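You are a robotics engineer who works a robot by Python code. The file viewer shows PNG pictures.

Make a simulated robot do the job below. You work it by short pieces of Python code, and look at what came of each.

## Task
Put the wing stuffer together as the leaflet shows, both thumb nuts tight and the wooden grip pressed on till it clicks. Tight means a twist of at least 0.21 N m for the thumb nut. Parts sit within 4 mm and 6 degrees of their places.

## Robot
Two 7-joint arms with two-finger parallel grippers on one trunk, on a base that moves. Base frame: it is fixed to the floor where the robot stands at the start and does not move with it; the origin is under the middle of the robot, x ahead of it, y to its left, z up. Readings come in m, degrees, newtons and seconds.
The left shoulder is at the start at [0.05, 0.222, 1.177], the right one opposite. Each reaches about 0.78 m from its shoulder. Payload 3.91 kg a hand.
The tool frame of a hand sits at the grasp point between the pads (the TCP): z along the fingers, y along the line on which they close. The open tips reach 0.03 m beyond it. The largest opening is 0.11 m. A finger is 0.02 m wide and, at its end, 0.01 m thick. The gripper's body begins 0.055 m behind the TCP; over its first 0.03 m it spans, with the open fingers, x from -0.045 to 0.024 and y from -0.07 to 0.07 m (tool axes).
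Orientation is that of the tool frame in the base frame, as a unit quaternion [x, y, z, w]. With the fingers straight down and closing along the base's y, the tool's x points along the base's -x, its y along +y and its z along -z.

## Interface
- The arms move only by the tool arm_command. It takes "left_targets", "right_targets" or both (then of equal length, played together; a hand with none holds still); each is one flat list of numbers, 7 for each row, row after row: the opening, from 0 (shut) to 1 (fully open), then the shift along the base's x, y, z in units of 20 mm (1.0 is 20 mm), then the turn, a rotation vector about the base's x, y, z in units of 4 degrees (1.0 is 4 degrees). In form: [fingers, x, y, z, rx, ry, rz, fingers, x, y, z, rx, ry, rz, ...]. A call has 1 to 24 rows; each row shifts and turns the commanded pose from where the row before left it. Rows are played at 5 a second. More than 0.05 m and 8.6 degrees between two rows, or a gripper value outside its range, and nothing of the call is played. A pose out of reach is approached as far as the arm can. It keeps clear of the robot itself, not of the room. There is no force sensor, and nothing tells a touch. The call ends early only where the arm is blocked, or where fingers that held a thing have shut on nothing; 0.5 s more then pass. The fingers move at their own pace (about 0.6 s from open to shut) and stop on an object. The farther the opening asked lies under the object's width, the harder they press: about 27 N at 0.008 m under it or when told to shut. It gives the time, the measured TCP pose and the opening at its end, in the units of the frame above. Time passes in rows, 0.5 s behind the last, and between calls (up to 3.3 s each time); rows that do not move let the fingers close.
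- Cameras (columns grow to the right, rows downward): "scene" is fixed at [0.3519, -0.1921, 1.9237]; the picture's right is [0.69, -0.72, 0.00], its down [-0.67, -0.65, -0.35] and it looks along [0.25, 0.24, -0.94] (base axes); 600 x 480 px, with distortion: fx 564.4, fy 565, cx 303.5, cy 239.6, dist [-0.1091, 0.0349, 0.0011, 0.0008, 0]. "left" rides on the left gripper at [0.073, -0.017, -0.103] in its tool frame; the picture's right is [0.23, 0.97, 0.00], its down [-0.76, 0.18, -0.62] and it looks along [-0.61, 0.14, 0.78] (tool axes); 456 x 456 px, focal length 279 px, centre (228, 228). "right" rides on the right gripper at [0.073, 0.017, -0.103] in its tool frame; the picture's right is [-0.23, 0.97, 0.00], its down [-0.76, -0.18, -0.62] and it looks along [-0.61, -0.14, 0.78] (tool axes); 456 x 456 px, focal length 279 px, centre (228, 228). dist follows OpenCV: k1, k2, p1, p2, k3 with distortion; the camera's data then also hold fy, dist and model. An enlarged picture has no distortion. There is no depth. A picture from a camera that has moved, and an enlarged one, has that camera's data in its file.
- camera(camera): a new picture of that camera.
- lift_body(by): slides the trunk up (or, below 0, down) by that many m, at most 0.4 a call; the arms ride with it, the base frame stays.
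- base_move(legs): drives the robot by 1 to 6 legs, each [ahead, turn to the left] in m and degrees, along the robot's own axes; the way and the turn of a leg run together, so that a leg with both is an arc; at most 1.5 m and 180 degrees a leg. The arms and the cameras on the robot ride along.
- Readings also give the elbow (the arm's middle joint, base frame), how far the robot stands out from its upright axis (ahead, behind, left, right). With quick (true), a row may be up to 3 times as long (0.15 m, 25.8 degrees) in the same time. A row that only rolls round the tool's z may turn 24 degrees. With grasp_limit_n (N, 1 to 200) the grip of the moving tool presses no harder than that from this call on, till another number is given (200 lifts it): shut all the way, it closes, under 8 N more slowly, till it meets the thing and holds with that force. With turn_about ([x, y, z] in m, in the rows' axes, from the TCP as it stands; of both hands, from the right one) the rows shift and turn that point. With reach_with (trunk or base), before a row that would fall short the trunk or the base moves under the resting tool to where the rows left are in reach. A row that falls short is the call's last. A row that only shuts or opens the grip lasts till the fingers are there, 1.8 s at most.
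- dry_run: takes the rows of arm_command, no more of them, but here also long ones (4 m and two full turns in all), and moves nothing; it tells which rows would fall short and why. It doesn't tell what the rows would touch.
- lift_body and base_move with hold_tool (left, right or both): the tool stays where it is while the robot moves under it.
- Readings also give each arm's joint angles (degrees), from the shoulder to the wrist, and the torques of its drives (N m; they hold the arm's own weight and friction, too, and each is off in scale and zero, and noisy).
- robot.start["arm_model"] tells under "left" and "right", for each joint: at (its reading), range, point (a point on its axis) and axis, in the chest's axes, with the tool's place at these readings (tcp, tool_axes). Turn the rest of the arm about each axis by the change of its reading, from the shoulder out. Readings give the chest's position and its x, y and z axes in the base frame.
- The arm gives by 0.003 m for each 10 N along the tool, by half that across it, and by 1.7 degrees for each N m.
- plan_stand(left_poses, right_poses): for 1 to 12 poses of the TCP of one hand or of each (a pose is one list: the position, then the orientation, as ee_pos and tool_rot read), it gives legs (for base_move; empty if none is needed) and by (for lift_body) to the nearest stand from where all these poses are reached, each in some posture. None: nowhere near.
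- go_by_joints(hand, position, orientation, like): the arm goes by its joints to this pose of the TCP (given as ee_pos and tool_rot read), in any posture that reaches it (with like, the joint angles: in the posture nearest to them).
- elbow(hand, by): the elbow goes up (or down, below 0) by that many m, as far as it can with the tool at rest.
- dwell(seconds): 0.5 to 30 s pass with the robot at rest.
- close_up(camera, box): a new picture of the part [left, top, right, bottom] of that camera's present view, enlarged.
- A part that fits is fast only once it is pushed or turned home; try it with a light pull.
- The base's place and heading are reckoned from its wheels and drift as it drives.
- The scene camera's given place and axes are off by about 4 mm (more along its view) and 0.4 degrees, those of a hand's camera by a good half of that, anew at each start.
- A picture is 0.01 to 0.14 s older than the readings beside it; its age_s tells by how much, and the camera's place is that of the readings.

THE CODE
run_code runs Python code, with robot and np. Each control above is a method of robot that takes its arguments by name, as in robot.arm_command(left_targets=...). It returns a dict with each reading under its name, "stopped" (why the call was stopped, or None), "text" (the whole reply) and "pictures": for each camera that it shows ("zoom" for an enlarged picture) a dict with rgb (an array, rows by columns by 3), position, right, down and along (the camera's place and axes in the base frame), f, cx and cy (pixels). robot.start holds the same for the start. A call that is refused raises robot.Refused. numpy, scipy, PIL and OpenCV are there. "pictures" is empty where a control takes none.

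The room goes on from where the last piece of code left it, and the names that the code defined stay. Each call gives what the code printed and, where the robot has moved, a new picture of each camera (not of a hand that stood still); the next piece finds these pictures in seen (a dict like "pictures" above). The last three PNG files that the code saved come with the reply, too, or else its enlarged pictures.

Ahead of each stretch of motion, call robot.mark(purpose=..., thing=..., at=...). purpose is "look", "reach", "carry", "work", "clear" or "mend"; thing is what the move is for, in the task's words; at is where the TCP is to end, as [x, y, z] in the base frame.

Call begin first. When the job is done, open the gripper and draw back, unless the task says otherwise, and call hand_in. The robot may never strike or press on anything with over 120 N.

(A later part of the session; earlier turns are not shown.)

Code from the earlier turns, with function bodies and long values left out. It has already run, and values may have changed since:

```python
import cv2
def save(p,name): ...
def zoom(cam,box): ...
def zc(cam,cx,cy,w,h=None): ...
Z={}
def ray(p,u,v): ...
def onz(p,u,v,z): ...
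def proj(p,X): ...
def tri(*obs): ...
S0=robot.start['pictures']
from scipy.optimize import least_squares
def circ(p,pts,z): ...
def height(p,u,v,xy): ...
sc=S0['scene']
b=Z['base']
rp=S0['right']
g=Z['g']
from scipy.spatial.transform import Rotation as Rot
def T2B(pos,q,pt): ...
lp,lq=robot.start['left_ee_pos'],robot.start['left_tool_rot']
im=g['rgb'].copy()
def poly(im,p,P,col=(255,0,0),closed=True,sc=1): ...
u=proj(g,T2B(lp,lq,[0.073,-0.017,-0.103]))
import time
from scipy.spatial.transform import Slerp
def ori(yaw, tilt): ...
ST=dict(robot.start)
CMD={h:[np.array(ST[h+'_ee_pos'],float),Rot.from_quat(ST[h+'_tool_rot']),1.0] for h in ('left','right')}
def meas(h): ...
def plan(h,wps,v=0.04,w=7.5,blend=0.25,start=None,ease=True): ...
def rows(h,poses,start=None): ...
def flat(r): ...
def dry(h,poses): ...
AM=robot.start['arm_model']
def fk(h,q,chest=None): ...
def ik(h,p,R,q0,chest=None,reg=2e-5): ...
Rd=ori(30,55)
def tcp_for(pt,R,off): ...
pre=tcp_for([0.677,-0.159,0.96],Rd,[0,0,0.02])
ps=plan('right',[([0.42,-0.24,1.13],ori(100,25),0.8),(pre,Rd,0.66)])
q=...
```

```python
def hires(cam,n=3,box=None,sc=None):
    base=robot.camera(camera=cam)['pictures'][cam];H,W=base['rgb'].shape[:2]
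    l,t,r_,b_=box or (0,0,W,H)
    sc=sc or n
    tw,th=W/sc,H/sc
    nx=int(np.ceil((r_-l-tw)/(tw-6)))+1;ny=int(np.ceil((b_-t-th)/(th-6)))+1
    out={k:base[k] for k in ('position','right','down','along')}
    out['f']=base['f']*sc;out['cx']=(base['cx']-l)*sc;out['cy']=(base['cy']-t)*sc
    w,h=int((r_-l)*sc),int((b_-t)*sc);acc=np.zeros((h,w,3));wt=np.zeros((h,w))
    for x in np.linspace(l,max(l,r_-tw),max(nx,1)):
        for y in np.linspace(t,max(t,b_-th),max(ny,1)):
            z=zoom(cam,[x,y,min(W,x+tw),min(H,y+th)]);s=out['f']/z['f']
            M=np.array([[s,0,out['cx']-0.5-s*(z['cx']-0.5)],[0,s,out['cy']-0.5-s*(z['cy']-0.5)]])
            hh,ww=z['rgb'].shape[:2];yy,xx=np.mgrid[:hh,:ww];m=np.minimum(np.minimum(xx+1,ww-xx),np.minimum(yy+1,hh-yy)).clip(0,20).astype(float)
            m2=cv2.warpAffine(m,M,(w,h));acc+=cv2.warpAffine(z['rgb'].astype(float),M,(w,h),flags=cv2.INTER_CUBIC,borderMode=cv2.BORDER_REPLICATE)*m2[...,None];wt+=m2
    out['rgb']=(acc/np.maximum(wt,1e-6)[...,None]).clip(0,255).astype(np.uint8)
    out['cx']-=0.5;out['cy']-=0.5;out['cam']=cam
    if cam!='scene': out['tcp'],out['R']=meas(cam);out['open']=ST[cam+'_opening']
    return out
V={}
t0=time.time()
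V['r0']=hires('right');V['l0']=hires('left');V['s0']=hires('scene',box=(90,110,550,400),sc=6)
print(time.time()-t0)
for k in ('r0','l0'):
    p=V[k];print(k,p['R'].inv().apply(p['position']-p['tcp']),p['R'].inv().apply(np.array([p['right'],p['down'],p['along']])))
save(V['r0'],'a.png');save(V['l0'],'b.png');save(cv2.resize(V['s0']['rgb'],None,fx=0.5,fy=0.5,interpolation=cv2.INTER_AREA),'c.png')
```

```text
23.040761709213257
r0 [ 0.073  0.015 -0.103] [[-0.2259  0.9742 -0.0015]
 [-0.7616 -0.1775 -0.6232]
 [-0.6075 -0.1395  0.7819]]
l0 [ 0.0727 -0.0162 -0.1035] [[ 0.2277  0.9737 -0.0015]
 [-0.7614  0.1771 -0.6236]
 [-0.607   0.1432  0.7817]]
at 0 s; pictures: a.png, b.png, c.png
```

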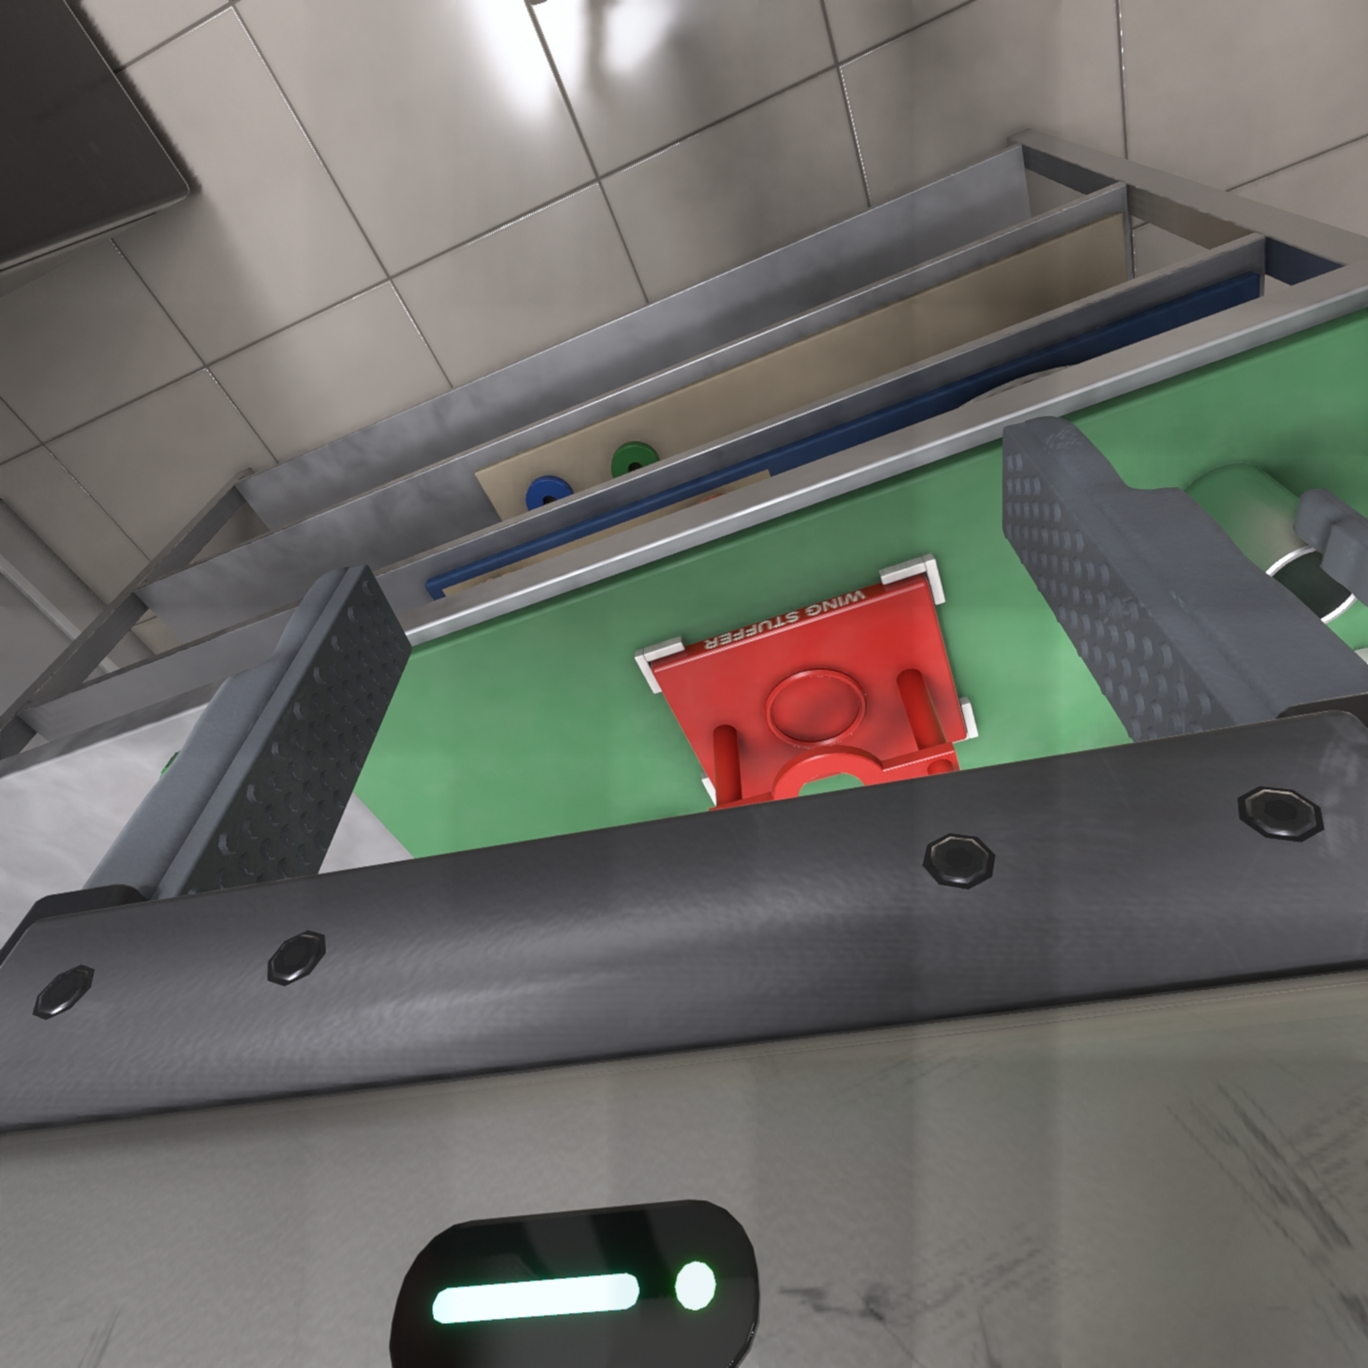

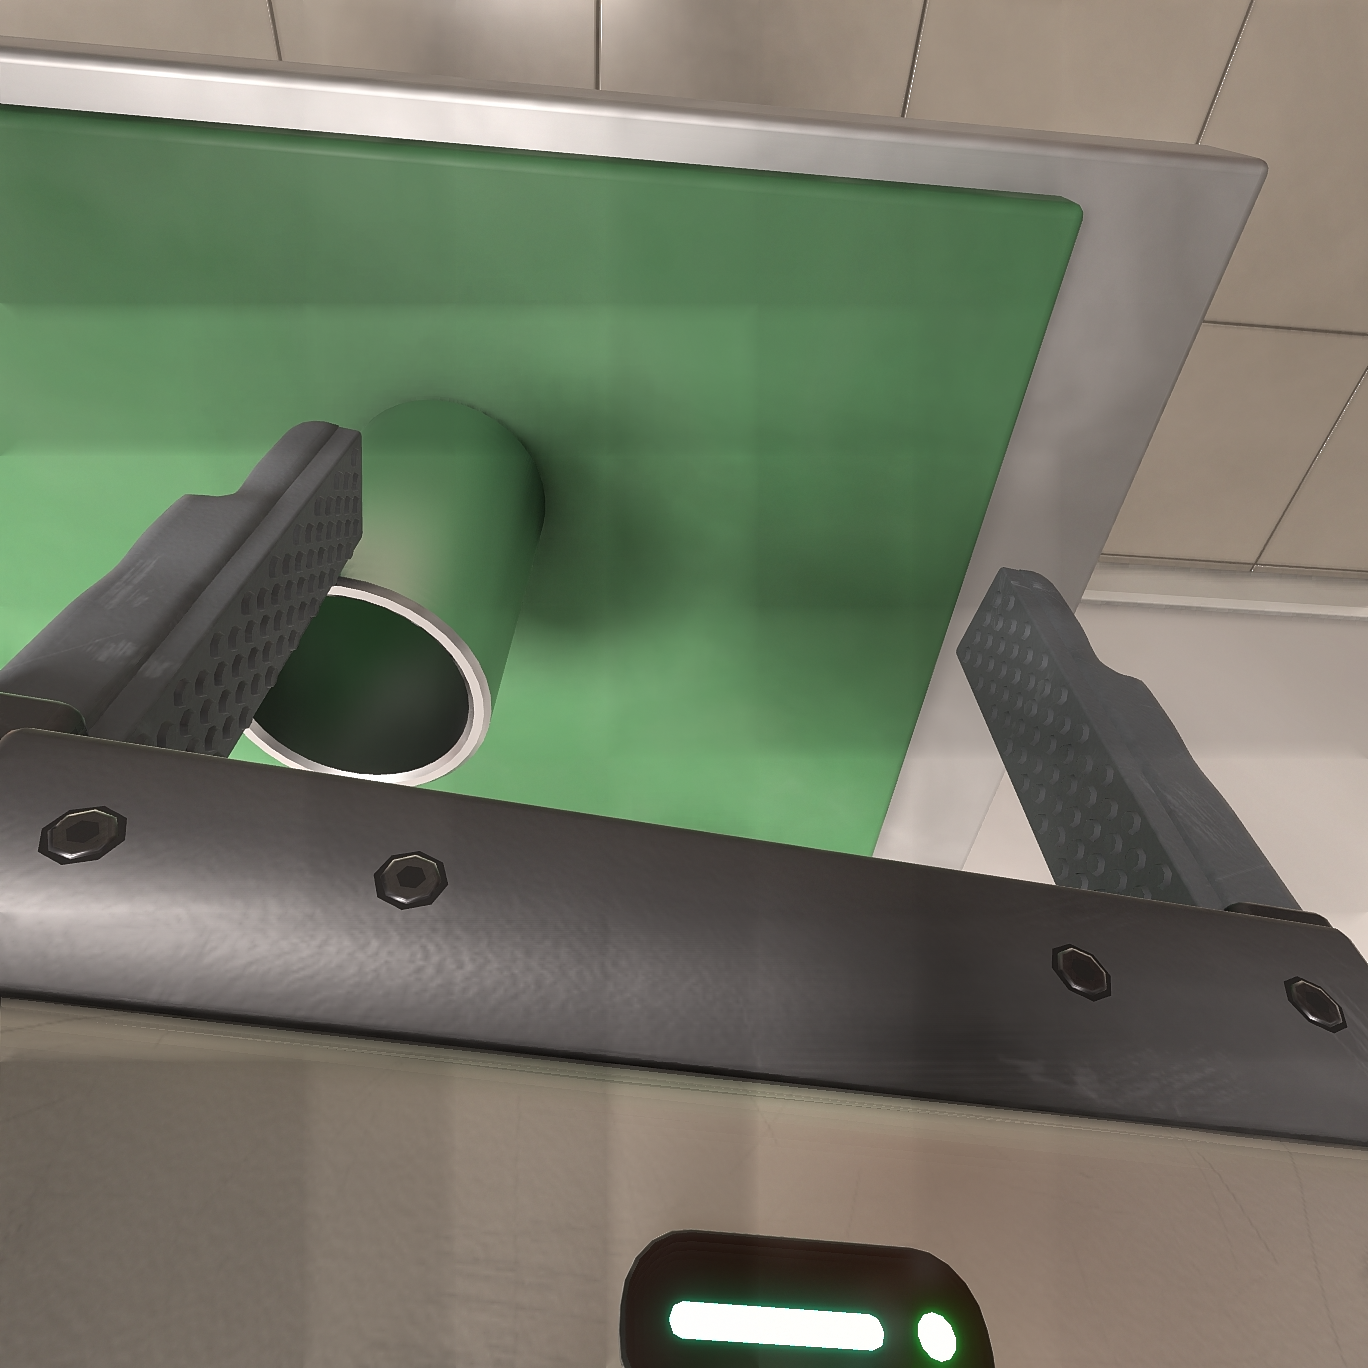

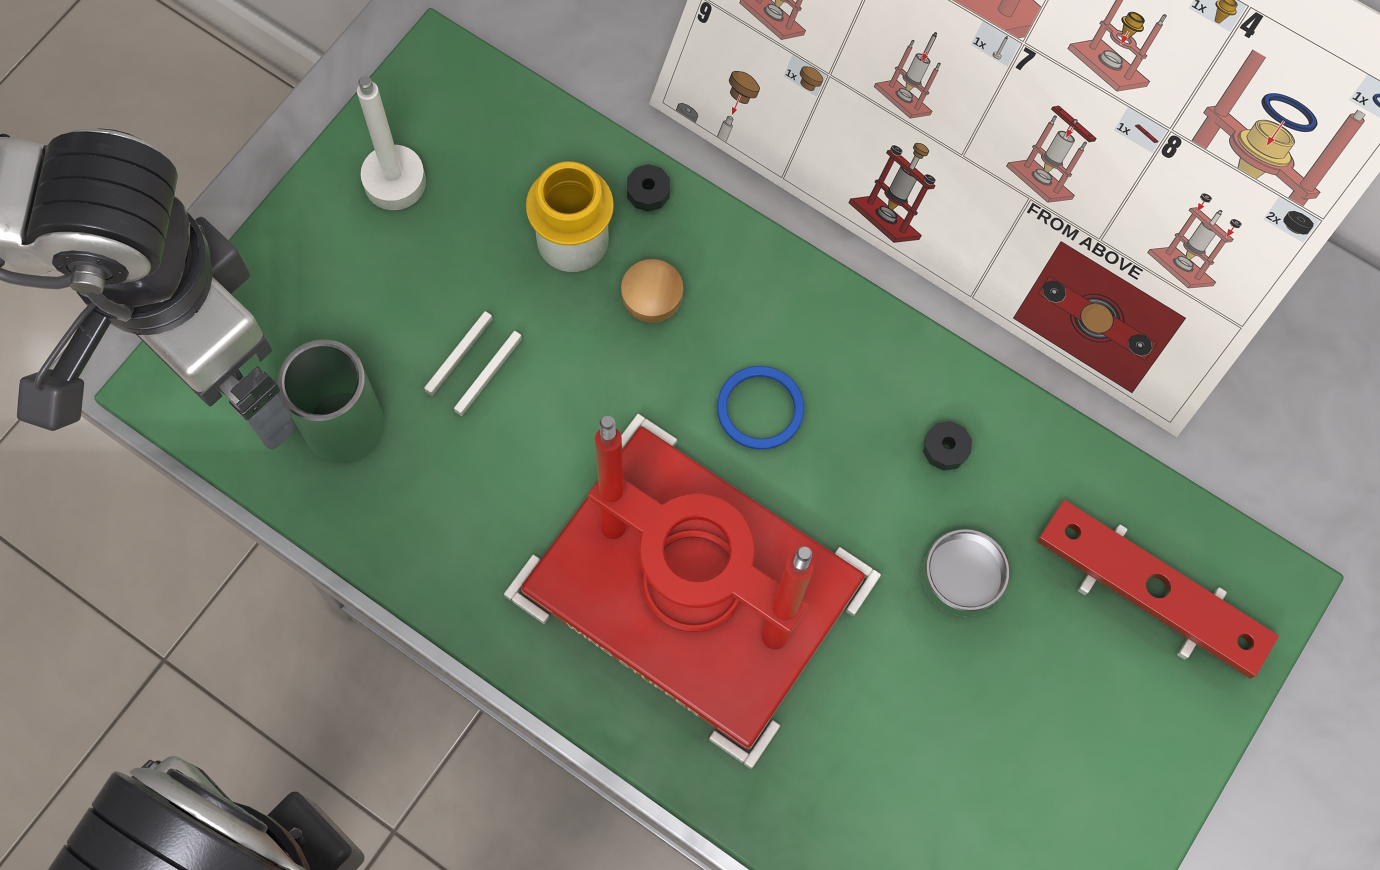

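```python
def toolcam(p):
    q=dict(p);Ri=p['R'].inv();q['position']=Ri.apply(p['position']-p['tcp'])
    for k in ('right','down','along'): q[k]=Ri.apply(p[k])
    return q
def ony(p,u,v,y):
    o,d=ray(p,u,v); return o+d*(y-o[1])/d[1]
TIP={'r0':[(363,566),(412,648),(1003,423),(1003,533)],'l0':[(361,431),(362,540),(1002,569),(957,653)]}
for k in TIP:
    tc=toolcam(V[k]);print(k)
    for i,uv in enumerate(TIP[k]): print(onz(tc,*uv,0.03),ony(tc,*uv,(-1 if i<2 else 1)*0.055))
def crop(p,u,v,w=150,s=3):
    M=np.array([[s,0,-s*(u-w/2)+(s-1)/2],[0,s,-s*(v-w/2)+(s-1)/2]],float)
    return cv2.warpAffine(p['rgb'],M,(int(w*s),int(w*s)),flags=cv2.INTER_CUBIC)
ims=[]
for k in TIP:
    row=[]
    for uv in TIP[k]:
        c=crop(V[k],*uv,60,5);c=(np.clip(c*1.6,0,255)).astype(np.uint8);cv2.drawMarker(c,(152,152),(255,0,0),cv2.MARKER_CROSS,12);row.append(c)
    ims.append(np.hstack(row))
save(np.vstack(ims),'a.png')
```

```text
r0
[ 0.0096 -0.0595  0.03  ] [ 0.0135 -0.055   0.0219]
[-0.0096 -0.0586  0.03  ] [-0.0055 -0.055   0.0234]
[0.0107 0.0542 0.03  ] [0.0093 0.055  0.0328]
[-0.0099  0.0543  0.03  ] [-0.0114  0.055   0.0324]
l0
[ 0.0087 -0.0554  0.03  ] [ 0.0094 -0.055   0.0286]
[-0.012  -0.0554  0.03  ] [-0.0112 -0.055   0.0288]
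[0.0085 0.0592 0.03  ] [0.0121 0.055  0.0226]
[-0.0112  0.0593  0.03  ] [-0.0064  0.055   0.0224]
at 0 s; pictures: a.png
```

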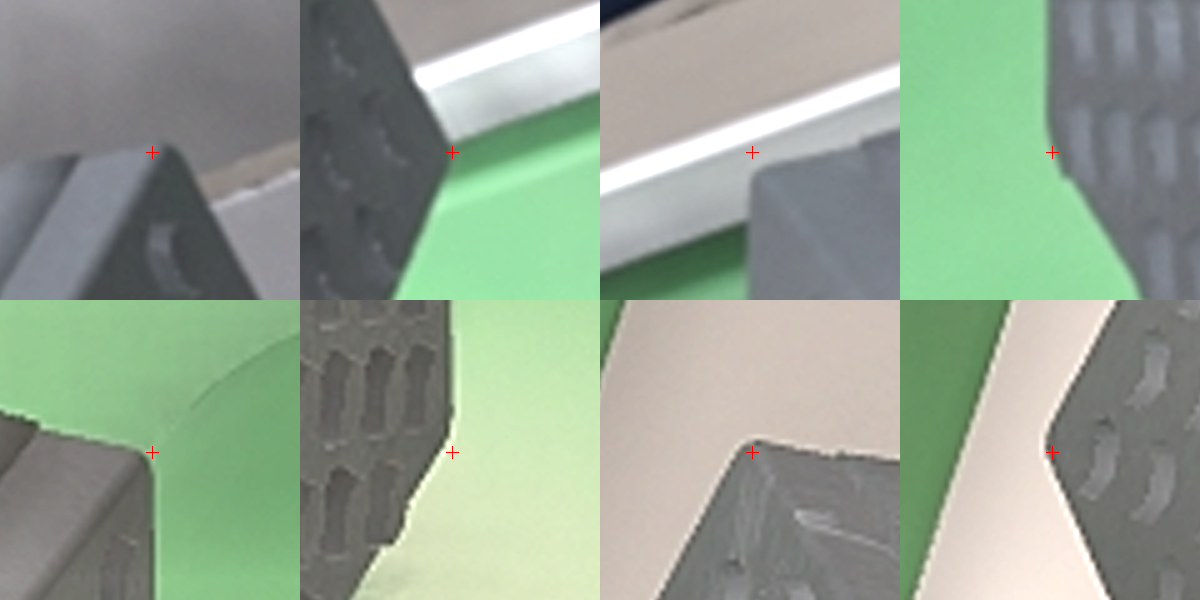

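```python
def cylpts(c,r,z0,z1,n=16):
    a=np.linspace(0,2*np.pi,n,endpoint=False);zs=np.linspace(z0,z1,max(2,int((z1-z0)/0.006)+1))
    return np.array([[c[0]+r*np.cos(t),c[1]+r*np.sin(t),z] for z in zs for t in a]+[[c[0],c[1],z1]])
def boxpts(c,yaw,hx,hy,z0,z1):
    xs=np.linspace(-hx,hx,int(2*hx/0.006)+2);ys=np.linspace(-hy,hy,int(2*hy/0.006)+2)
    P=np.array([[x,y,z] for x in xs for y in ys for z in (z0,z1)]);return Rot.from_euler('z',yaw,degrees=True).apply(P)+[c[0],c[1],0]
def frame_obs(C,yaw,zb):
    u=np.array([-np.sin(np.radians(yaw)),np.cos(np.radians(yaw))]);C=np.array(C[:2]);o={}
    for n,s in (('L',1),('R',-1)):
        o['post'+n]=np.vstack([cylpts(C+s*0.06*u,0.008,zb,zb+0.172),cylpts(C+s*0.06*u,0.004,zb+0.172,zb+0.201)])
    o['bridge']=np.vstack([cylpts(C,0.033,zb+0.072,zb+0.08,32),boxpts(C,yaw,0.01,0.069,zb+0.072,zb+0.08)])
    o['plate']=np.vstack([boxpts(C,yaw,0.065,0.085,zb-0.01,zb),boxpts(C,yaw,0.072,0.092,zb-0.01,zb-0.004)])
    return o
OB=frame_obs([0.5543,-0.0418],8.9,0.902)
OB.update(dish=cylpts([0.677,-0.159],0.026,0.888,0.906),nutR=cylpts([0.7317,-0.0968],0.015,0.888,0.905),nutL=cylpts([0.7317,0.167],0.015,0.888,0.905),
 grip=cylpts([0.6766,0.111],0.0205,0.888,0.915),nozzle=np.vstack([cylpts([0.672,0.1806],0.021,0.94,0.96),cylpts([0.672,0.1806],0.028,0.937,0.942)]),cup=cylpts([0.672,0.1806],0.024,0.888,0.937),
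 barrel=cylpts([0.474,0.19],0.026,0.888,0.977),plunger=np.vstack([cylpts([0.618,0.298],0.0215,0.888,0.902),cylpts([0.618,0.298],0.007,0.9,1.022)]),
 bar=boxpts([0.7496,-0.2496],8.9,0.015,0.075,0.895,0.91),rests=boxpts(onz(sc,248,231,0.895),9,0.033,0.016,0.888,0.896))
print('leaflet bottom',onz(sc,307,145,0.882),onz(sc,481,254,0.882))
GB={'body':([-0.025,-0.07,-0.105],[0.025,0.07,-0.055]),'bump':([-0.046,-0.028,-0.105],[0,0.028,-0.055])}
def dbox(P,lo,hi):
    d=np.maximum(np.array(lo)-P,P-np.array(hi));return np.linalg.norm(np.maximum(d,0),axis=1)+np.minimum(d.max(1),0)
def dseg(P,a,b,r):
    a=np.array(a);b=np.array(b);t=np.clip((P-a)@(b-a)/max((b-a)@(b-a),1e-12),0,1);return np.linalg.norm(P-a-t[:,None]*(b-a),axis=1)-r
def clear(h,poses,skip=(),held=None,width=None,n=6):
    res={};cy=0.017 if h=='right' else -0.017
    for i,(p,R,o) in enumerate(poses):
        w=(o*0.11 if width is None else width)/2
        for k,P in OB.items():
            if k in skip: continue
            Q=R.inv().apply(P-p);D={g:dbox(Q,*GB[g]).min() for g in GB}
            Qa=Q.copy();Qa[:,1]=abs(Qa[:,1])
            D['finger']=min(dbox(Qa,[-0.0105,w,-0.055],[0.0105,w+0.011,0.03]).min(),dbox(Qa,[-0.012,w,-0.055],[0.012,w+0.017,0.005]).min())
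            D['cam']=min(dseg(Q,[0.081,cy*1.1,-0.113],[0.081,cy*1.1,-0.113],0.02).min(),dseg(Q,[0.03,cy*.4,-0.125],[0.08,cy,-0.12],0.01).min())
            D['wrist']=dseg(Q,[0,0,-0.13],[0,0,-0.19],0.05).min()
            if held: D['held']=held(Q).min()
            for g,d in D.items():
                if (k,g) not in res or d<res[(k,g)][0]: res[(k,g)]=(round(float(d),4),i)
    return sorted([(v,k) for k,v in res.items()])[:n]
def visible(h,pose,X):
    tc=toolcam(V[h[0]+'0']);return np.round(proj(tc,pose[1].inv().apply(np.array(X)-pose[0])))
pre=tcp_for([0.677,-0.161,0.95],Rd,[0,0,0.02])
ps=plan('right',[([0.45,-0.24,1.12],ori(85,35),0.8),(pre,Rd,0.66)])
print(len(ps),clear('right',ps))
for i in range(11,len(ps)): print(i,ps[i][0],visible('right',ps[i],[[0.554,-0.042,0.98],[0.564,-0.1,1.1],[0.677,-0.16,0.9],[0.631,-0.116,0.9]]).ravel())
```

```text
leaflet bottom [0.7857 0.2169 0.882 ] [ 0.8493 -0.1973  0.882 ]
23 [((0.0272, 22), ('bridge', 'body')), ((0.0295, 21), ('postR', 'body')), ((0.031, 22), ('dish', 'finger')), ((0.0312, 19), ('postR', 'finger')), ((0.0318, 19), ('bridge', 'finger')), ((0.0352, 22), ('bar', 'finger'))]
11 [ 0.4215 -0.2067  1.1333] [1152.   38. 1559.  -21. 1337.  470. 1231.  358.]
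12 [ 0.4379 -0.2135  1.1233] [1055.  -28. 1439. -202. 1330.  396. 1199.  295.]
13 [ 0.456  -0.2176  1.1117] [ 937.  -63. 1256. -346. 1305.  331. 1150.  246.]
14 [ 0.4758 -0.2192  1.0985] [ 791.  -50. 1009. -405. 1230.  295. 1060.  230.]
15 [ 0.4971 -0.2181  1.0837] [ 638.    0.  744. -399. 1134.  290.  955.  245.]
16 [ 0.5202 -0.2145  1.0673] [ 491.   74.  467. -359. 1042.  305.  856.  280.]
17 [ 0.5449 -0.2082  1.0493] [ 349.  171.  160. -288.  958.  339.  765.  334.]
18 [ 0.571  -0.1998  1.0299] [ 209.  291. -226. -185.  886.  389.  684.  406.]
19 [ 0.5972 -0.191   1.0103] [  66.  436. -812.  -39.  824.  451.  613.  491.]
20 [ 0.6234 -0.1823  0.9908] [  -88.   615. -2071.   230.   775.   524.   552.   591.]
21 [ 0.6497 -0.1736  0.9712] [ -274.   851. -9626.  1581.   739.   610.   501.   711.]
22 [ 0.6628 -0.1692  0.9615] [ -389.  1005. 28701. -4948.   728.   660.   479.   780.]
at 0 s; pictures: none, as the robot has not moved
```

```python
LOG=[]
def upd(r):
    ST.update({k:v for k,v in r.items() if k!='pictures'})
def report(h):
    p,R=meas(h);print(h,'t',ST['t'],'pos',p,'err mm',np.round((p-CMD[h][0])*1e3,1),'rot err',np.round(np.degrees((R*CMD[h][1].inv()).as_rotvec()),2),'open',ST[h+'_opening'],'\n  q',ST[h+'_joint angles'],'tq',ST[h+'_joint torques'],'chest',ST['chest position'],'elbow',ST[h+'_elbow'])
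def go(h,poses,other=None,quiet=False,**kw):
    o='left' if h=='right' else 'right'
    if other:
        n=max(len(poses),len(other));poses=list(poses)+[poses[-1]]*(n-len(poses));other=list(other)+[other[-1]]*(n-len(other))
    for i in range(0,len(poses),24):
        ch=poses[i:i+24];a={h+'_targets':flat(rows(h,ch))}
        if other: a[o+'_targets']=flat(rows(o,other[i:i+24]))
        r=robot.arm_command(**a,**kw);upd(r);CMD[h]=list(ch[-1])
        if other: CMD[o]=list(other[i:i+24][-1])
        LOG.append((h,list(CMD[h]),dict(ST)))
        if r['stopped']: print('STOPPED',r['stopped'],r['text']);break
    if not quiet:
        report(h)
        if other: report(o)
    return r
robot.mark(purpose='reach',thing='steel dish',at=[0.66,-0.17,0.92])
r=go('right',ps[:18]);print(r['text'])
V['r1']=hires('right');p=V['r1'];print(p['R'].inv().apply(p['position']-p['tcp']),p['R'].inv().apply(np.array([p['right'],p['down'],p['along']])))
save(p,'a.png')
```

```text
right t 4.2 pos [ 0.5457 -0.2082  1.0468] err mm [ 0.8  0.  -2.5] rot err [-0.09 -0.34 -0.44] open 0.0799 
  q [86.7, 58.0, -84.2, 92.3, -71.7, 53.2, -33.3] tq [11.29, 0.41, 9.16, 1.49, 0.17, -0.5, 0.03] chest [-0.0009, -0.0004, 1.1763] elbow [0.2242, -0.461, 1.1674]
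t: 4.2
left_ee_pos: [0.4306, 0.2435, 0.9998]
left_tool_rot: [0.0, 1.0, 0.0, 0.0]
left_opening: 0.1099
left_joint angles: [77.1, 54.0, -71.0, 106.8, -94.8, 100.3, -128.9]
left_joint torques: [8.93, 0.65, 6.61, 0.53, 0.0, 0.0, 0.01]
left_elbow: [0.2371, 0.453, 1.1399]
right_ee_pos: [0.5457, -0.2082, 1.0468]
right_tool_rot: [0.798, 0.472, 0.335, -0.168]
right_opening: 0.0799
right_joint angles: [86.7, 58.0, -84.2, 92.3, -71.7, 53.2, -33.3]
right_joint torques: [11.29, 0.41, 9.16, 1.49, 0.17, -0.5, 0.03]
right_elbow: [0.2242, -0.461, 1.1674]
right joints allow a turn about the tool's z of: [230.0, -140.0]
trunk travel left (down, up): [-0.419, 0.064]
robot x, y, heading: [0.0013, -0.0005, -0.0]
stands out: [0.603, 0.293, 0.521, 0.528]
chest position: [-0.0009, -0.0004, 1.1763]
chest axes: [[1.0, 0.0, 0.0001], [0.0, 1.0, 0.0001], [-0.0001, -0.0001, 1.0]]
[ 0.0726  0.0171 -0.1035] [[-0.2269  0.9739  0.0031]
 [-0.7619 -0.1755 -0.6235]
 [-0.6067 -0.1439  0.7818]]
at 4 s; pictures: scene, right, a.png
```

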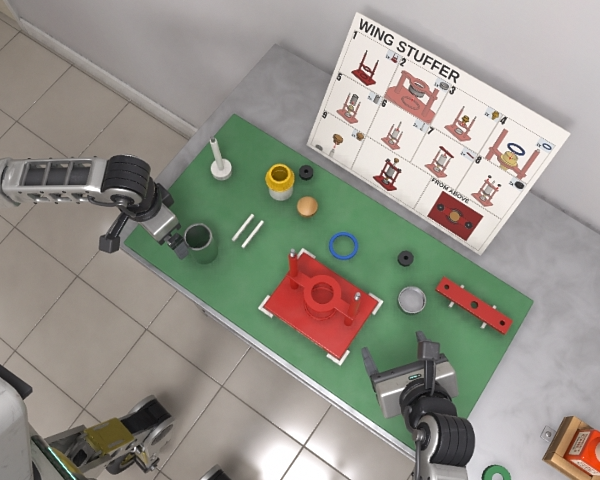

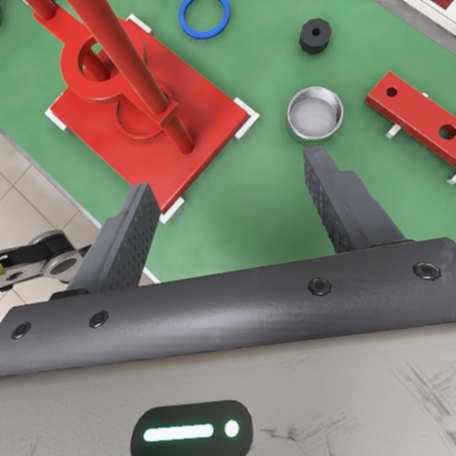

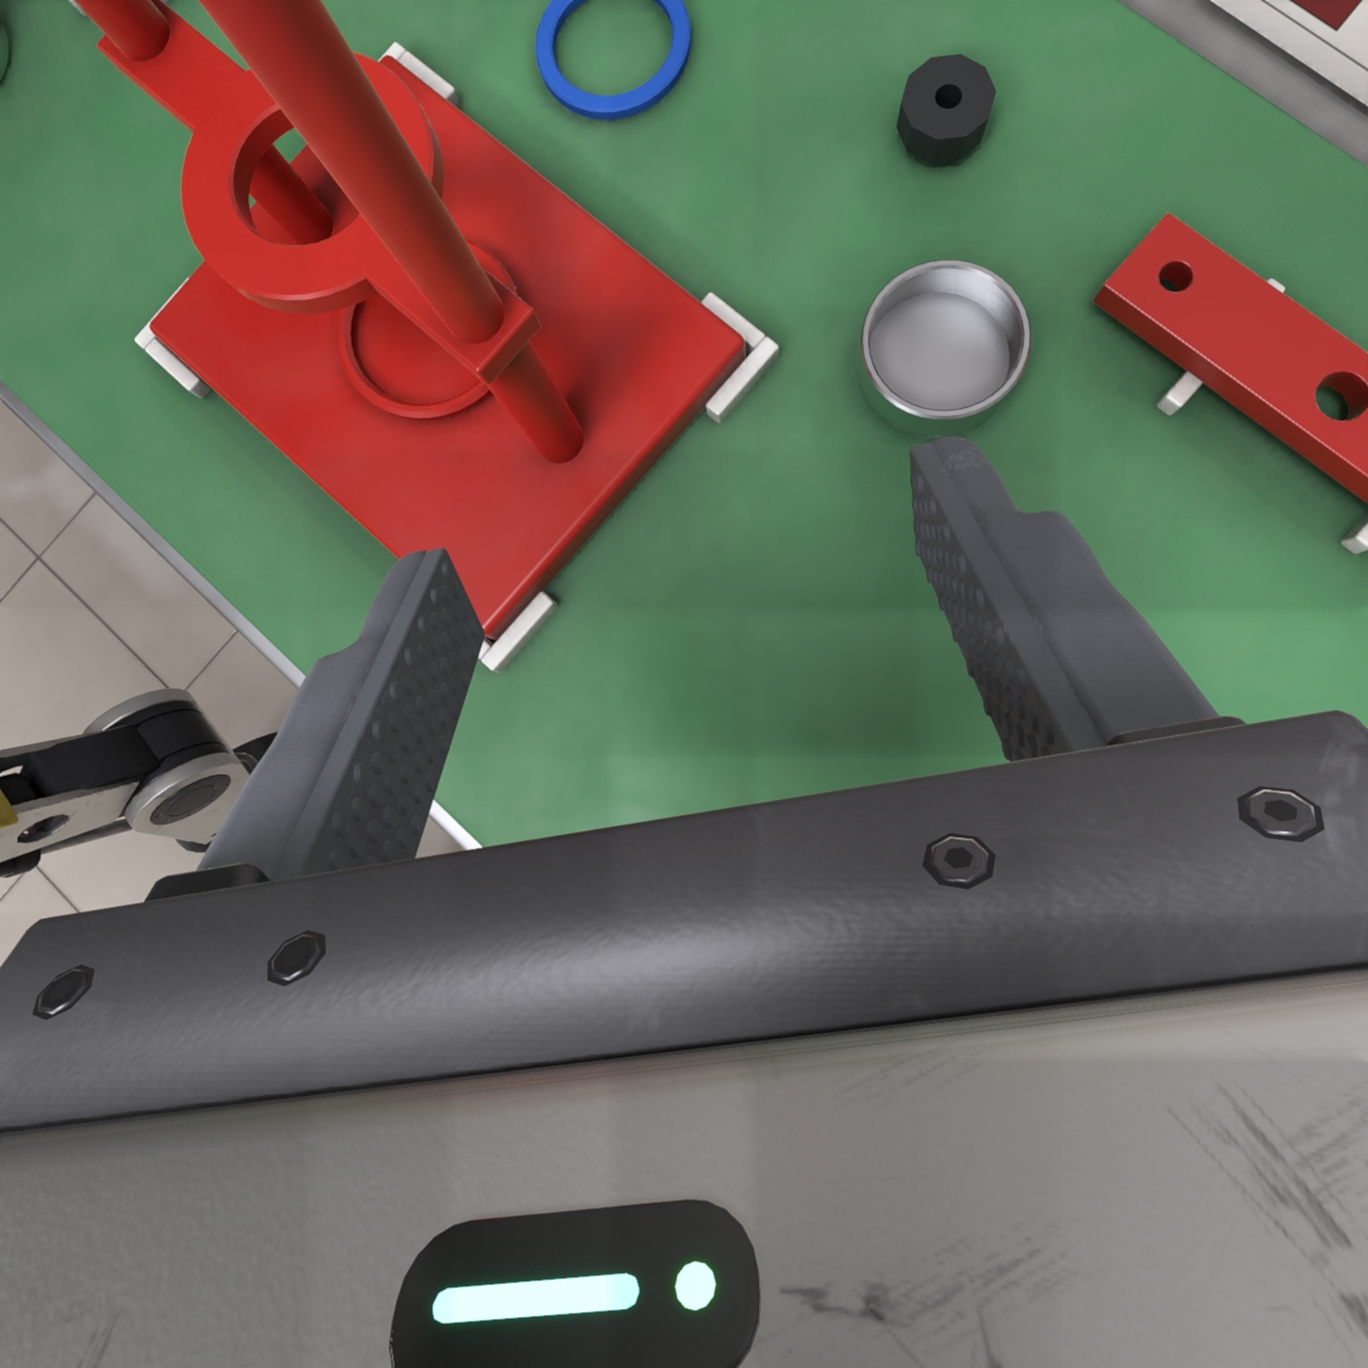

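```python
print({k:v for k,v in r['pictures'].get('right',{}).items() if k!='rgb'})
print({k:v for k,v in seen['right'].items() if k!='rgb'})
print({k:v for k,v in V['r1'].items() if k!='rgb'})
r2=robot.camera(camera='right');print(r2['text'],r2.keys());print({k:v for k,v in r2['pictures']['right'].items() if k!='rgb'})
r2=robot.camera(camera='left');print({k:v for k,v in r2['pictures']['left'].items() if k!='rgb'})
r3=robot.dry_run(right_targets=[0.7,0,0,0,0,0,0]);print(r3.keys())
a,b_,_=fk('right',ST['right_joint angles']);print(a,b_.as_quat(),CMD['right'][0],CMD['right'][1].as_quat())
V['s1']=hires('scene',box=(350,320,480,440),sc=6);save(V['s1'],'a.png');save(zoom('scene',[80,360,280,480]),'b.png')
```

```text
{}
{'position': array([ 0.5455, -0.2307,  1.1724]), 'right': array([ 0.7695, -0.6286, -0.1127]), 'down': array([-0.6379, -0.7651, -0.0882]), 'along': array([-0.0308,  0.1397, -0.9897]), 'f': 279.3, 'cx': 228.0, 'cy': 228.0, 'age_s': 0.024}
{'position': array([ 0.5455, -0.2307,  1.1724]), 'right': array([ 0.7695, -0.6286, -0.1127]), 'down': array([-0.6379, -0.7651, -0.0882]), 'along': array([-0.0308,  0.1397, -0.9897]), 'f': 837.9000000000001, 'cx': 683.5, 'cy': 683.5, 'cam': 'right', 'tcp': array([ 0.5457, -0.2082,  1.0468]), 'R': Rotation.from_matrix(array([[ 0.33  ,  0.8658,  0.3761],
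                            [ 0.6407, -0.498 ,  0.5843],
                            [ 0.6932,  0.0481, -0.7191]])), 'open': 0.0799}
taken dict_keys(['stopped', 'text', 'taken', 'pictures'])
{'position': array([ 0.5455, -0.2307,  1.1724]), 'right': array([ 0.7695, -0.6286, -0.1127]), 'down': array([-0.6379, -0.7651, -0.0882]), 'along': array([-0.0308,  0.1397, -0.9897]), 'f': 279.3, 'cx': 228.0, 'cy': 228.0, 'age_s': 0.024}
{'position': array([0.3579, 0.2273, 1.1032]), 'right': array([-0.2277,  0.9738,  0.0016]), 'down': array([0.7613, 0.177 , 0.6237]), 'along': array([ 0.6071,  0.1432, -0.7816]), 'f': 279.3, 'cx': 228.0, 'cy': 228.0, 'age_s': 0.024}
dict_keys(['stopped', 'text', 'every row is in reach', 'pictures'])
[ 0.5439 -0.2085  1.0463] [ 0.7979  0.4725  0.3345 -0.1681] [ 0.5449 -0.2082  1.0493] [ 0.797   0.4743  0.3323 -0.1713]
at 4 s; pictures: scene, a.png, b.png
```

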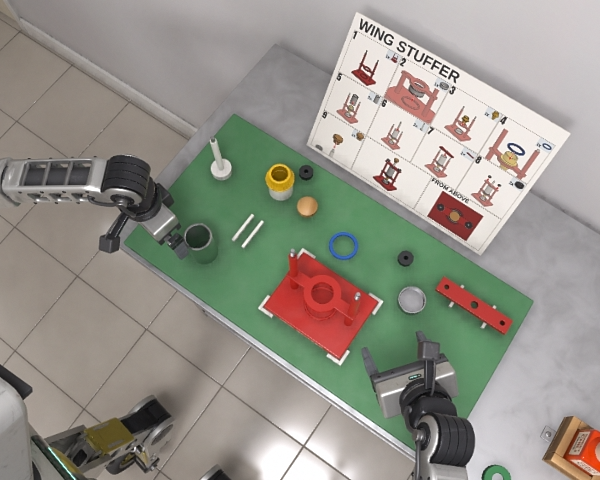

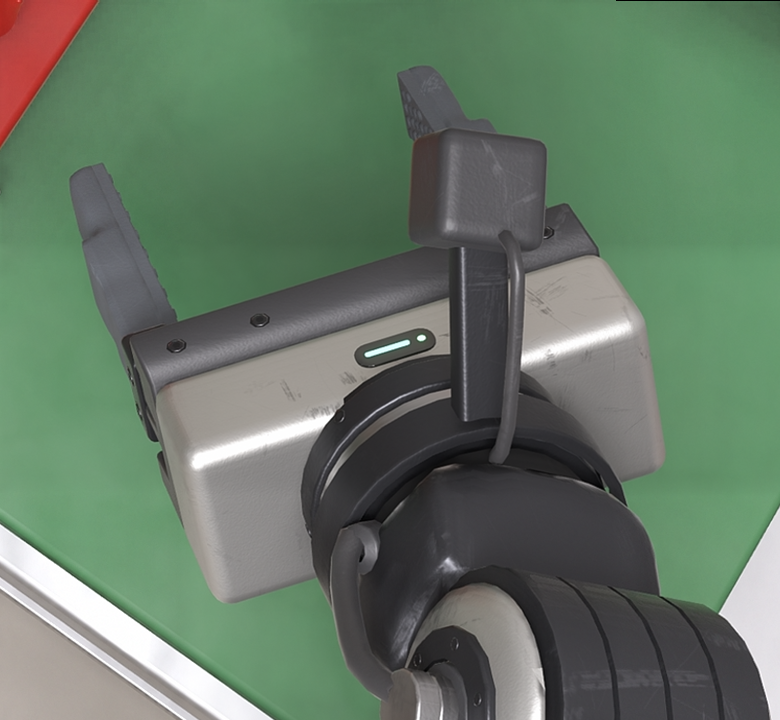

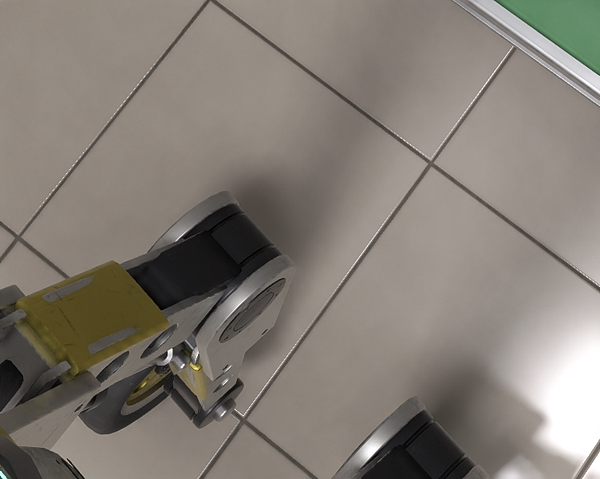

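```python
PAR={};PRI={}
def par(n,v,s=1.0): PAR[n]=float(v);PRI[n]=(float(v),s)
for c,(a,b_) in {'scene':(0.004,0.007),'left':(0.0022,0.004),'right':(0.0022,0.004)}.items():
    for i in range(3): par(f'{c}t{i}',0,a*(1.5 if i==2 else 1));par(f'{c}r{i}',0,b_)
def addview(k,p,cam=None):
    if cam: p=dict(p);p['cam']=cam;p['cx']-=0.5;p['cy']-=0.5
    V[k]=p
    if p['cam']!='scene':
        for i in range(3): par(f'{k}_t{i}',0,0.0004);par(f'{k}_r{i}',0,0.0015)
def cam(k,P=None):
    P=P or PAR;p=V[k];c=p['cam'];A=np.array([p['right'],p['down'],p['along']],float).T
    U,_,W=np.linalg.svd(A);A=U@W
    t=np.array([P[f'{c}t{i}']+P.get(f'{k}_t{i}',0) for i in range(3)]);rv=np.array([P[f'{c}r{i}']+P.get(f'{k}_r{i}',0) for i in range(3)])
    q=dict(p);q['position']=p['position']+A@t;A=A@cv2.Rodrigues(rv)[0];q['right'],q['down'],q['along']=A.T;return q
F={};OBS=[]
def circle(n,xy,z,r,z0=None,r0=None):
    if z not in PAR: par(z,z0)
    if r not in PAR: par(r,r0)
    F[n]=lambda P,k=None:('c',np.r_[XY[xy](P),P[z]],P[r],np.eye(3))
XY={}
def obj(n,x,y):
    par(n+'x',x);par(n+'y',y);XY[n]=lambda P:np.array([P[n+'x'],P[n+'y']])
def rays(p,uv):
    uv=np.atleast_2d(uv);return np.outer((uv[:,0]-p['cx'])/p['f'],p['right'])+np.outer((uv[:,1]-p['cy'])/p['f'],p['down'])+p['along']
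def fres(p,f,uv,normals=False):
    uv=np.atleast_2d(uv).astype(float)
    if f[0]=='p': return (proj(p,f[1])-uv[0])
    if f[0]=='l':
        a,b_=proj(p,[f[1],f[2]]);n=np.array([a[1]-b_[1],b_[0]-a[0]]);n/=np.linalg.norm(n)
        return np.tile(n,(len(uv),1)) if normals else (uv-a)@n
    _,c,r,A=f;K=np.array([[p['f'],0,p['cx']],[0,p['f'],p['cy']],[0,0,1]])@np.array([p['right'],p['down'],p['along']])
    Hi=np.linalg.inv(K@np.c_[A[:,0]*r,A[:,1]*r,c-p['position']]);Q=Hi.T@np.diag([1,1,-1.])@Hi
    x=np.c_[uv,np.ones(len(uv))];g=2*(x@Q)[:,:2];gn=np.linalg.norm(g,axis=1)
    return g/gn[:,None] if normals else np.einsum('ij,jk,ik->i',x,Q,x)/gn
class Track(dict):
    def __init__(s,*a): super().__init__(*a);s.used=set()
    def __getitem__(s,k): s.used.add(k);return super().__getitem__(k)
    def get(s,k,d=None):
        if k in s: s.used.add(k)
        return super().get(k,d)
def resid(P,obs):
    cs={k:cam(k,P) for k in set(o[0] for o in obs)}
    return [fres(cs[k],F[n](P,k),uv) for k,n,uv in obs]
SD={}
def solve(obs=None,free=None,show=True):
    obs=obs or OBS;T=Track(PAR);resid(T,obs);ks=sorted(k for k in T.used if (free is None or k in free) and PRI[k][1]>0)
    m=np.array([PRI[k] for k in ks])
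    def f(x):
        P=dict(PAR);P.update(zip(ks,x))
        return np.concatenate([r*min(1,np.sqrt(6/len(r))) for r in resid(P,obs)]+[(x-m[:,0])/m[:,1]])
    s=least_squares(f,[PAR[k] for k in ks],x_scale=1e-3,loss='soft_l1',f_scale=1.5,diff_step=None,max_nfev=30)
    PAR.update(zip(ks,map(float,s.x)));SD.update(zip(ks,np.sqrt(np.diag(np.linalg.inv(s.jac.T@s.jac)))))
    if show: print('rms',[(o[0],o[1],round(float(np.sqrt((r**2).mean())),1)) for o,r in zip(obs,resid(PAR,obs)) if np.sqrt((r**2).mean())>1.2])
    return ks
def pp(ks): print('  '.join(f'{k}={PAR[k]*1e3:.1f}({SD.get(k,0)*1e3:.1f})' for k in ks))
def ob(k,n,uv):
    OBS[:]=[o for o in OBS if (o[0],o[1])!=(k,n)];OBS.append((k,n,np.array(uv,float).reshape(-1,2)))
from scipy.ndimage import map_coordinates, gaussian_filter1d
def snap_pts(img,uv,nn,w):
    t=np.arange(-w-2,w+2.01,0.25);out=[];st=[]
    for a,n in zip(uv,nn):
        tt=np.array([-n[1],n[0]]);X=a[None,None]+t[:,None,None]*n+np.arange(-2,2.1)[None,:,None]*tt
        pr=np.stack([map_coordinates(img[...,c],[X[...,1],X[...,0]],order=1,output=float,mode='nearest').mean(1) for c in range(3)],1)
        g=np.linalg.norm(gaussian_filter1d(pr,3,axis=0,order=1),axis=1)*4;g[abs(t)>w]=0;i=g.argmax();out.append(a+t[i]*n);st.append(g[i] if abs(t[i])<w-0.2 else 0)
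    return np.array(out),np.array(st)
def snap(views=None,w=2.5):
    for i,(k,n,uv) in enumerate(OBS):
        f=F[n](PAR,k)
        if f[0]=='p' or (views and k not in views): continue
        u,s=snap_pts(V[k]['rgb'],uv,fres(cam(k),f,uv,True),w);OBS[i]=(k,n,np.where((s>2)[:,None],u,uv))
def fpts(f,n=72):
    if f[0]=='c':
        a=np.linspace(0,2*np.pi,n,endpoint=False);return f[1]+f[2]*(np.outer(np.cos(a),f[3][:,0])+np.outer(np.sin(a),f[3][:,1]))
    return np.array(f[1:])
def overlay(k,names=None,box=None,s=1,gain=1,dots=True):
    p=cam(k);im=p['rgb']
    if box:
        l,t,r_,b_=box;im=im[t:b_,l:r_];p['cx']-=l;p['cy']-=t
    else: l=t=0
    im=cv2.resize(np.clip(im*float(gain),0,255).astype(np.uint8),None,fx=s,fy=s,interpolation=cv2.INTER_CUBIC)
    for n in (names if names is not None else [o[1] for o in OBS if o[0]==k]):
        f=F[n](PAR,k)
        if f[0]=='l': poly(im,p,fpts(f),(0,255,255),False,s)
        else:
            for u in np.atleast_2d(proj(p,fpts(f,48))):
                if abs(u).max()<5000: cv2.circle(im,tuple(int(x) for x in np.round(((u+.5)*s-.5)*16)),16,(0,255,255),-1,cv2.LINE_AA,4)
    if dots:
        for o in OBS:
            if o[0]==k:
                for u in o[2]: cv2.circle(im,tuple(int(x) for x in np.round(((u-[l,t]+.5)*s-.5)*16)),40,(255,255,0),1,cv2.LINE_AA,4)
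    return im
for k in ('r0','l0','r1','s0','s1'): addview(k,V[k])
for k in ['a','b','c','d','e','f','fr','fr1','fr2']: addview('Z'+k,Z[k],'scene')
obj('C',0.5543,-0.0418);par('yaw',np.radians(8.9));par('ps',0.06)
def fxy(P,a,b_): c,s=np.cos(P['yaw']),np.sin(P['yaw']);return np.array([P['Cx']+a*c-b_*s,P['Cy']+a*s+b_*c])
XY['PL']=lambda P:fxy(P,0,P['ps']);XY['PR']=lambda P:fxy(P,0,-P['ps'])
circle('seatO','C','zseat','rseatO',0.905,0.031);circle('seatI','C','zseat','rseatI',None,0.028)
circle('brO','C','zbr','rbrO',0.982,0.0325);circle('brI','C','zbr','rbrI',None,0.02);circle('brIb','C','zbrb','rbrI',0.974)
for s_ in 'LR':
    circle('pb'+s_,'P'+s_,'zb','rpost',0.902,0.008);circle('pm'+s_,'P'+s_,'zbr','rpost');circle('pt'+s_,'P'+s_,'zpt','rpost',1.0745);circle('st'+s_,'P'+s_,'zst','rst',1.103,0.0035)
obj('dish',0.677,-0.159);circle('dishO','dish','zdish','rdish',0.906,0.026);circle('dishB','dish','zm','rdishB',0.888,0.026)
obj('ring',0.6705,0.008);circle('ringO','ring','zring','rringO',0.893,0.028);circle('ringI','ring','zring','rringI',None,0.022);circle('ringOb','ring','zm','rringO');circle('ringIb','ring','zm','rringI')
obj('nutR',0.732,-0.097);circle('nutRh','nutR','znut','rnuth',0.904,0.0044)
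obj('bar',0.7496,-0.2496);par('byaw',np.radians(8.9))
def bxy(P,a,b_): c,s=np.cos(P['byaw']),np.sin(P['byaw']);return np.array([P['barx']+a*c-b_*s,P['bary']+a*s+b_*c])
XY['BL']=lambda P:bxy(P,0,P['ps']);XY['BR']=lambda P:bxy(P,0,-P['ps'])
circle('barC','bar','zbar','rbarC',0.908,0.008);circle('barL','BL','zbar','rbarH',None,0.005);circle('barR','BR','zbar','rbarH')
obj('brl',0.474,0.19);circle('brlO','brl','zbrl','rbrl',0.977,0.026);circle('brlB','brl','zm','rbrl')
ob('Ze','dishO',[(229,342),(312,263),(395,342),(312,423),(254,286),(371,286)]);ob('r1','dishO',[(946,260),(1030,338),(862,345),(940,418),(1005,283),(886,285)])
ob('Zd','ringO',[(302,131),(240,155),(363,155)]);ob('Zd','ringI',[(302,277),(254,259),(350,258)]);ob('Zd','ringOb',[(302,298),(241,274),(364,273)]);ob('Zd','ringIb',[(302,154)])
ob('r1','ringOb',[(606,120),(560,101),(660,100)]);ob('r1','ringI',[(608,95),(570,81),(650,80)]);ob('r1','ringO',[(541,20),(688,15)])
ob('Ze','nutRh',[(260,93),(273,80),(287,93),(273,106)]);ob('r1','nutRh',[(935,96),(962,96),(948,84),(948,108)])
ob('Zf','barL',[(118,130),(150,130),(134,115),(134,146)]);ob('Zf','barC',[(275,235),(323,235),(299,212),(299,259)]);ob('Zf','barR',[(451,343),(483,343),(467,328),(467,359)])
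ob('r1','barL',[(1159,276),(1193,276),(1176,260),(1176,292)]);ob('r1','barC',[(1315,395),(1343,371),(1343,420),(1362,378)])
ob('Zfr2','brI',[(83,110),(168,28),(254,110),(168,193)]);ob('Zfr2','brO',[(24,110),(309,110),(168,249),(275,20)]);ob('Zfr2','brIb',[(168,39)])
ob('r1','brI',[(229,192),(298,244),(250,130),(245,226),(340,232)]);ob('r1','brO',[(181,190),(205,259),(280,296),(400,78),(433,150)])
ob('Zfr2','seatO',[(160,65),(160,311),(80,282)]);ob('Zfr2','seatI',[(160,297),(90,272),(230,267)])
ob('r1','seatI',[(351,335),(425,405),(375,387),(465,393)])
ob('Zfr2','pbR',[(360,360),(337,351),(383,349)]);ob('Zfr2','pmR',[(387,287),(364,277),(408,278)]);ob('Zfr2','stR',[(418,121),(448,121),(433,107),(433,136)])
ob('Zfr1','pbL',[(259,349),(237,340),(282,339)]);ob('Zfr1','pmL',[(254,256),(231,247),(276,246)]);ob('Zfr1','stL',[(228,56),(258,56),(243,42),(243,70)])
ob('r1','pbR',[(560,462),(583,440),(577,455)]);ob('r1','pmR',[(475,342),(503,315),(494,335)]);ob('r1','pmL',[(145,60),(167,38)])
ob('Zc','brlO',[(137,151),(222,225),(52,240),(78,175),(195,172)]);ob('Zc','brlB',[(180,396),(230,378),(130,380)])
ob('l0','brlO',[(492,705),(420,783),(470,757),(290,764)]);ob('l0','brlB',[(435,399),(544,495),(505,425),(385,412)])
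# plate outline (far sides only)
par('hx',0.065);par('hy',0.085)
F['eFar']=lambda P,k=None:('l',np.r_[fxy(P,P['hx'],-.07),P['zb']],np.r_[fxy(P,P['hx'],.07),P['zb']])
F['eL']=lambda P,k=None:('l',np.r_[fxy(P,-.05,P['hy']),P['zb']],np.r_[fxy(P,.05,P['hy']),P['zb']])
ob('Zfr','eFar',[(300,73),(460,180)]);ob('r1','eFar',[(480,126),(690,295)]);ob('Zfr','eL',[(100,197),(150,128)])
ks=solve();snap();ks=solve();pp(ks)
save(overlay('r1',[n for n in F],(0,0,1368,700)),'a.png');save(overlay('r0',[n for n in F],(620,540,1000,820),3),'b.png');save(overlay('s0',[n for n in F],(980,700,2600,1560),1),'c.png')
```

```text
rms [('Ze', 'dishO', 1.8), ('Zd', 'ringI', 1.2), ('r1', 'brI', 1.9), ('Zfr2', 'seatI', 2.1), ('Zfr2', 'pbR', 1.2), ('r1', 'pbR', 1.4), ('r1', 'pmL', 1.9)]
rms [('Ze', 'dishO', 1.8), ('Zfr2', 'brI', 1.3), ('Zfr2', 'brO', 2.0), ('r1', 'brI', 2.3), ('Zfr2', 'seatO', 1.8), ('Zfr2', 'seatI', 1.4), ('Zfr2', 'pbR', 1.5)]
Cx=548.2(1.8)  Cy=-45.4(1.7)  barx=742.4(2.5)  bary=-252.8(2.3)  brlx=470.5(1.9)  brly=189.2(2.0)  byaw=154.3(4.2)  dishx=670.1(2.2)  dishy=-162.5(2.0)  hx=65.3(0.5)  hy=85.1(0.6)  l0_r0=-0.2(1.5)  l0_r1=0.2(1.5)  l0_r2=0.1(1.5)  l0_t0=-0.0(0.4)  l0_t1=0.0(0.4)  l0_t2=0.0(0.4)  leftr0=-1.1(3.8)  leftr1=1.1(3.6)  leftr2=1.1(3.8)  leftt0=-0.6(2.0)  leftt1=0.0(1.8)  leftt2=0.8(2.4)  nutRx=725.0(2.3)  nutRy=-100.6(1.9)  ps=60.0(0.3)  r1_r0=-0.2(1.4)  r1_r1=0.3(1.5)  r1_r2=-0.1(1.5)  r1_t0=-0.0(0.4)  r1_t1=-0.0(0.4)  r1_t2=0.0(0.4)  rbarC=7.4(0.1)  rbarH=4.9(0.1)  rbrI=19.5(0.2)  rbrO=32.9(0.2)  rbrl=25.7(0.2)  rdish=25.5(0.2)  rightr0=-1.5(2.6)  rightr1=2.4(2.3)  rightr2=-0.7(3.3)  rightt0=-0.4(1.9)  rightt1=-1.1(1.8)  rightt2=0.1(2.2)  ringx=664.0(2.1)  ringy=3.6(1.8)  rnuth=4.2(0.1)  rpost=7.0(0.1)  rringI=22.3(0.3)  rringO=27.5(0.3)  rseatI=27.3(0.2)  rseatO=30.8(0.3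)  rst=3.0(0.1)  scener0=-1.3(2.0)  scener1=-0.9(1.5)  scener2=2.9(3.3)  scenet0=-0.3(1.9)  scenet1=2.8(2.3)  scenet2=-4.1(4.6)  yaw=154.5(3.7)  zb=907.7(2.9)  zbar=913.4(2.9)  zbr=989.2(2.5)  zbrb=980.2(2.8)  zbrl=979.5(2.4)  zdish=913.2(2.9)  zm=895.2(2.8)  znut=910.9(2.8)  zring=900.1(2.8)  zseat=914.4(2.8)  zst=1111.3(2.4)
at 4 s; pictures: a.png, b.png, c.png
```

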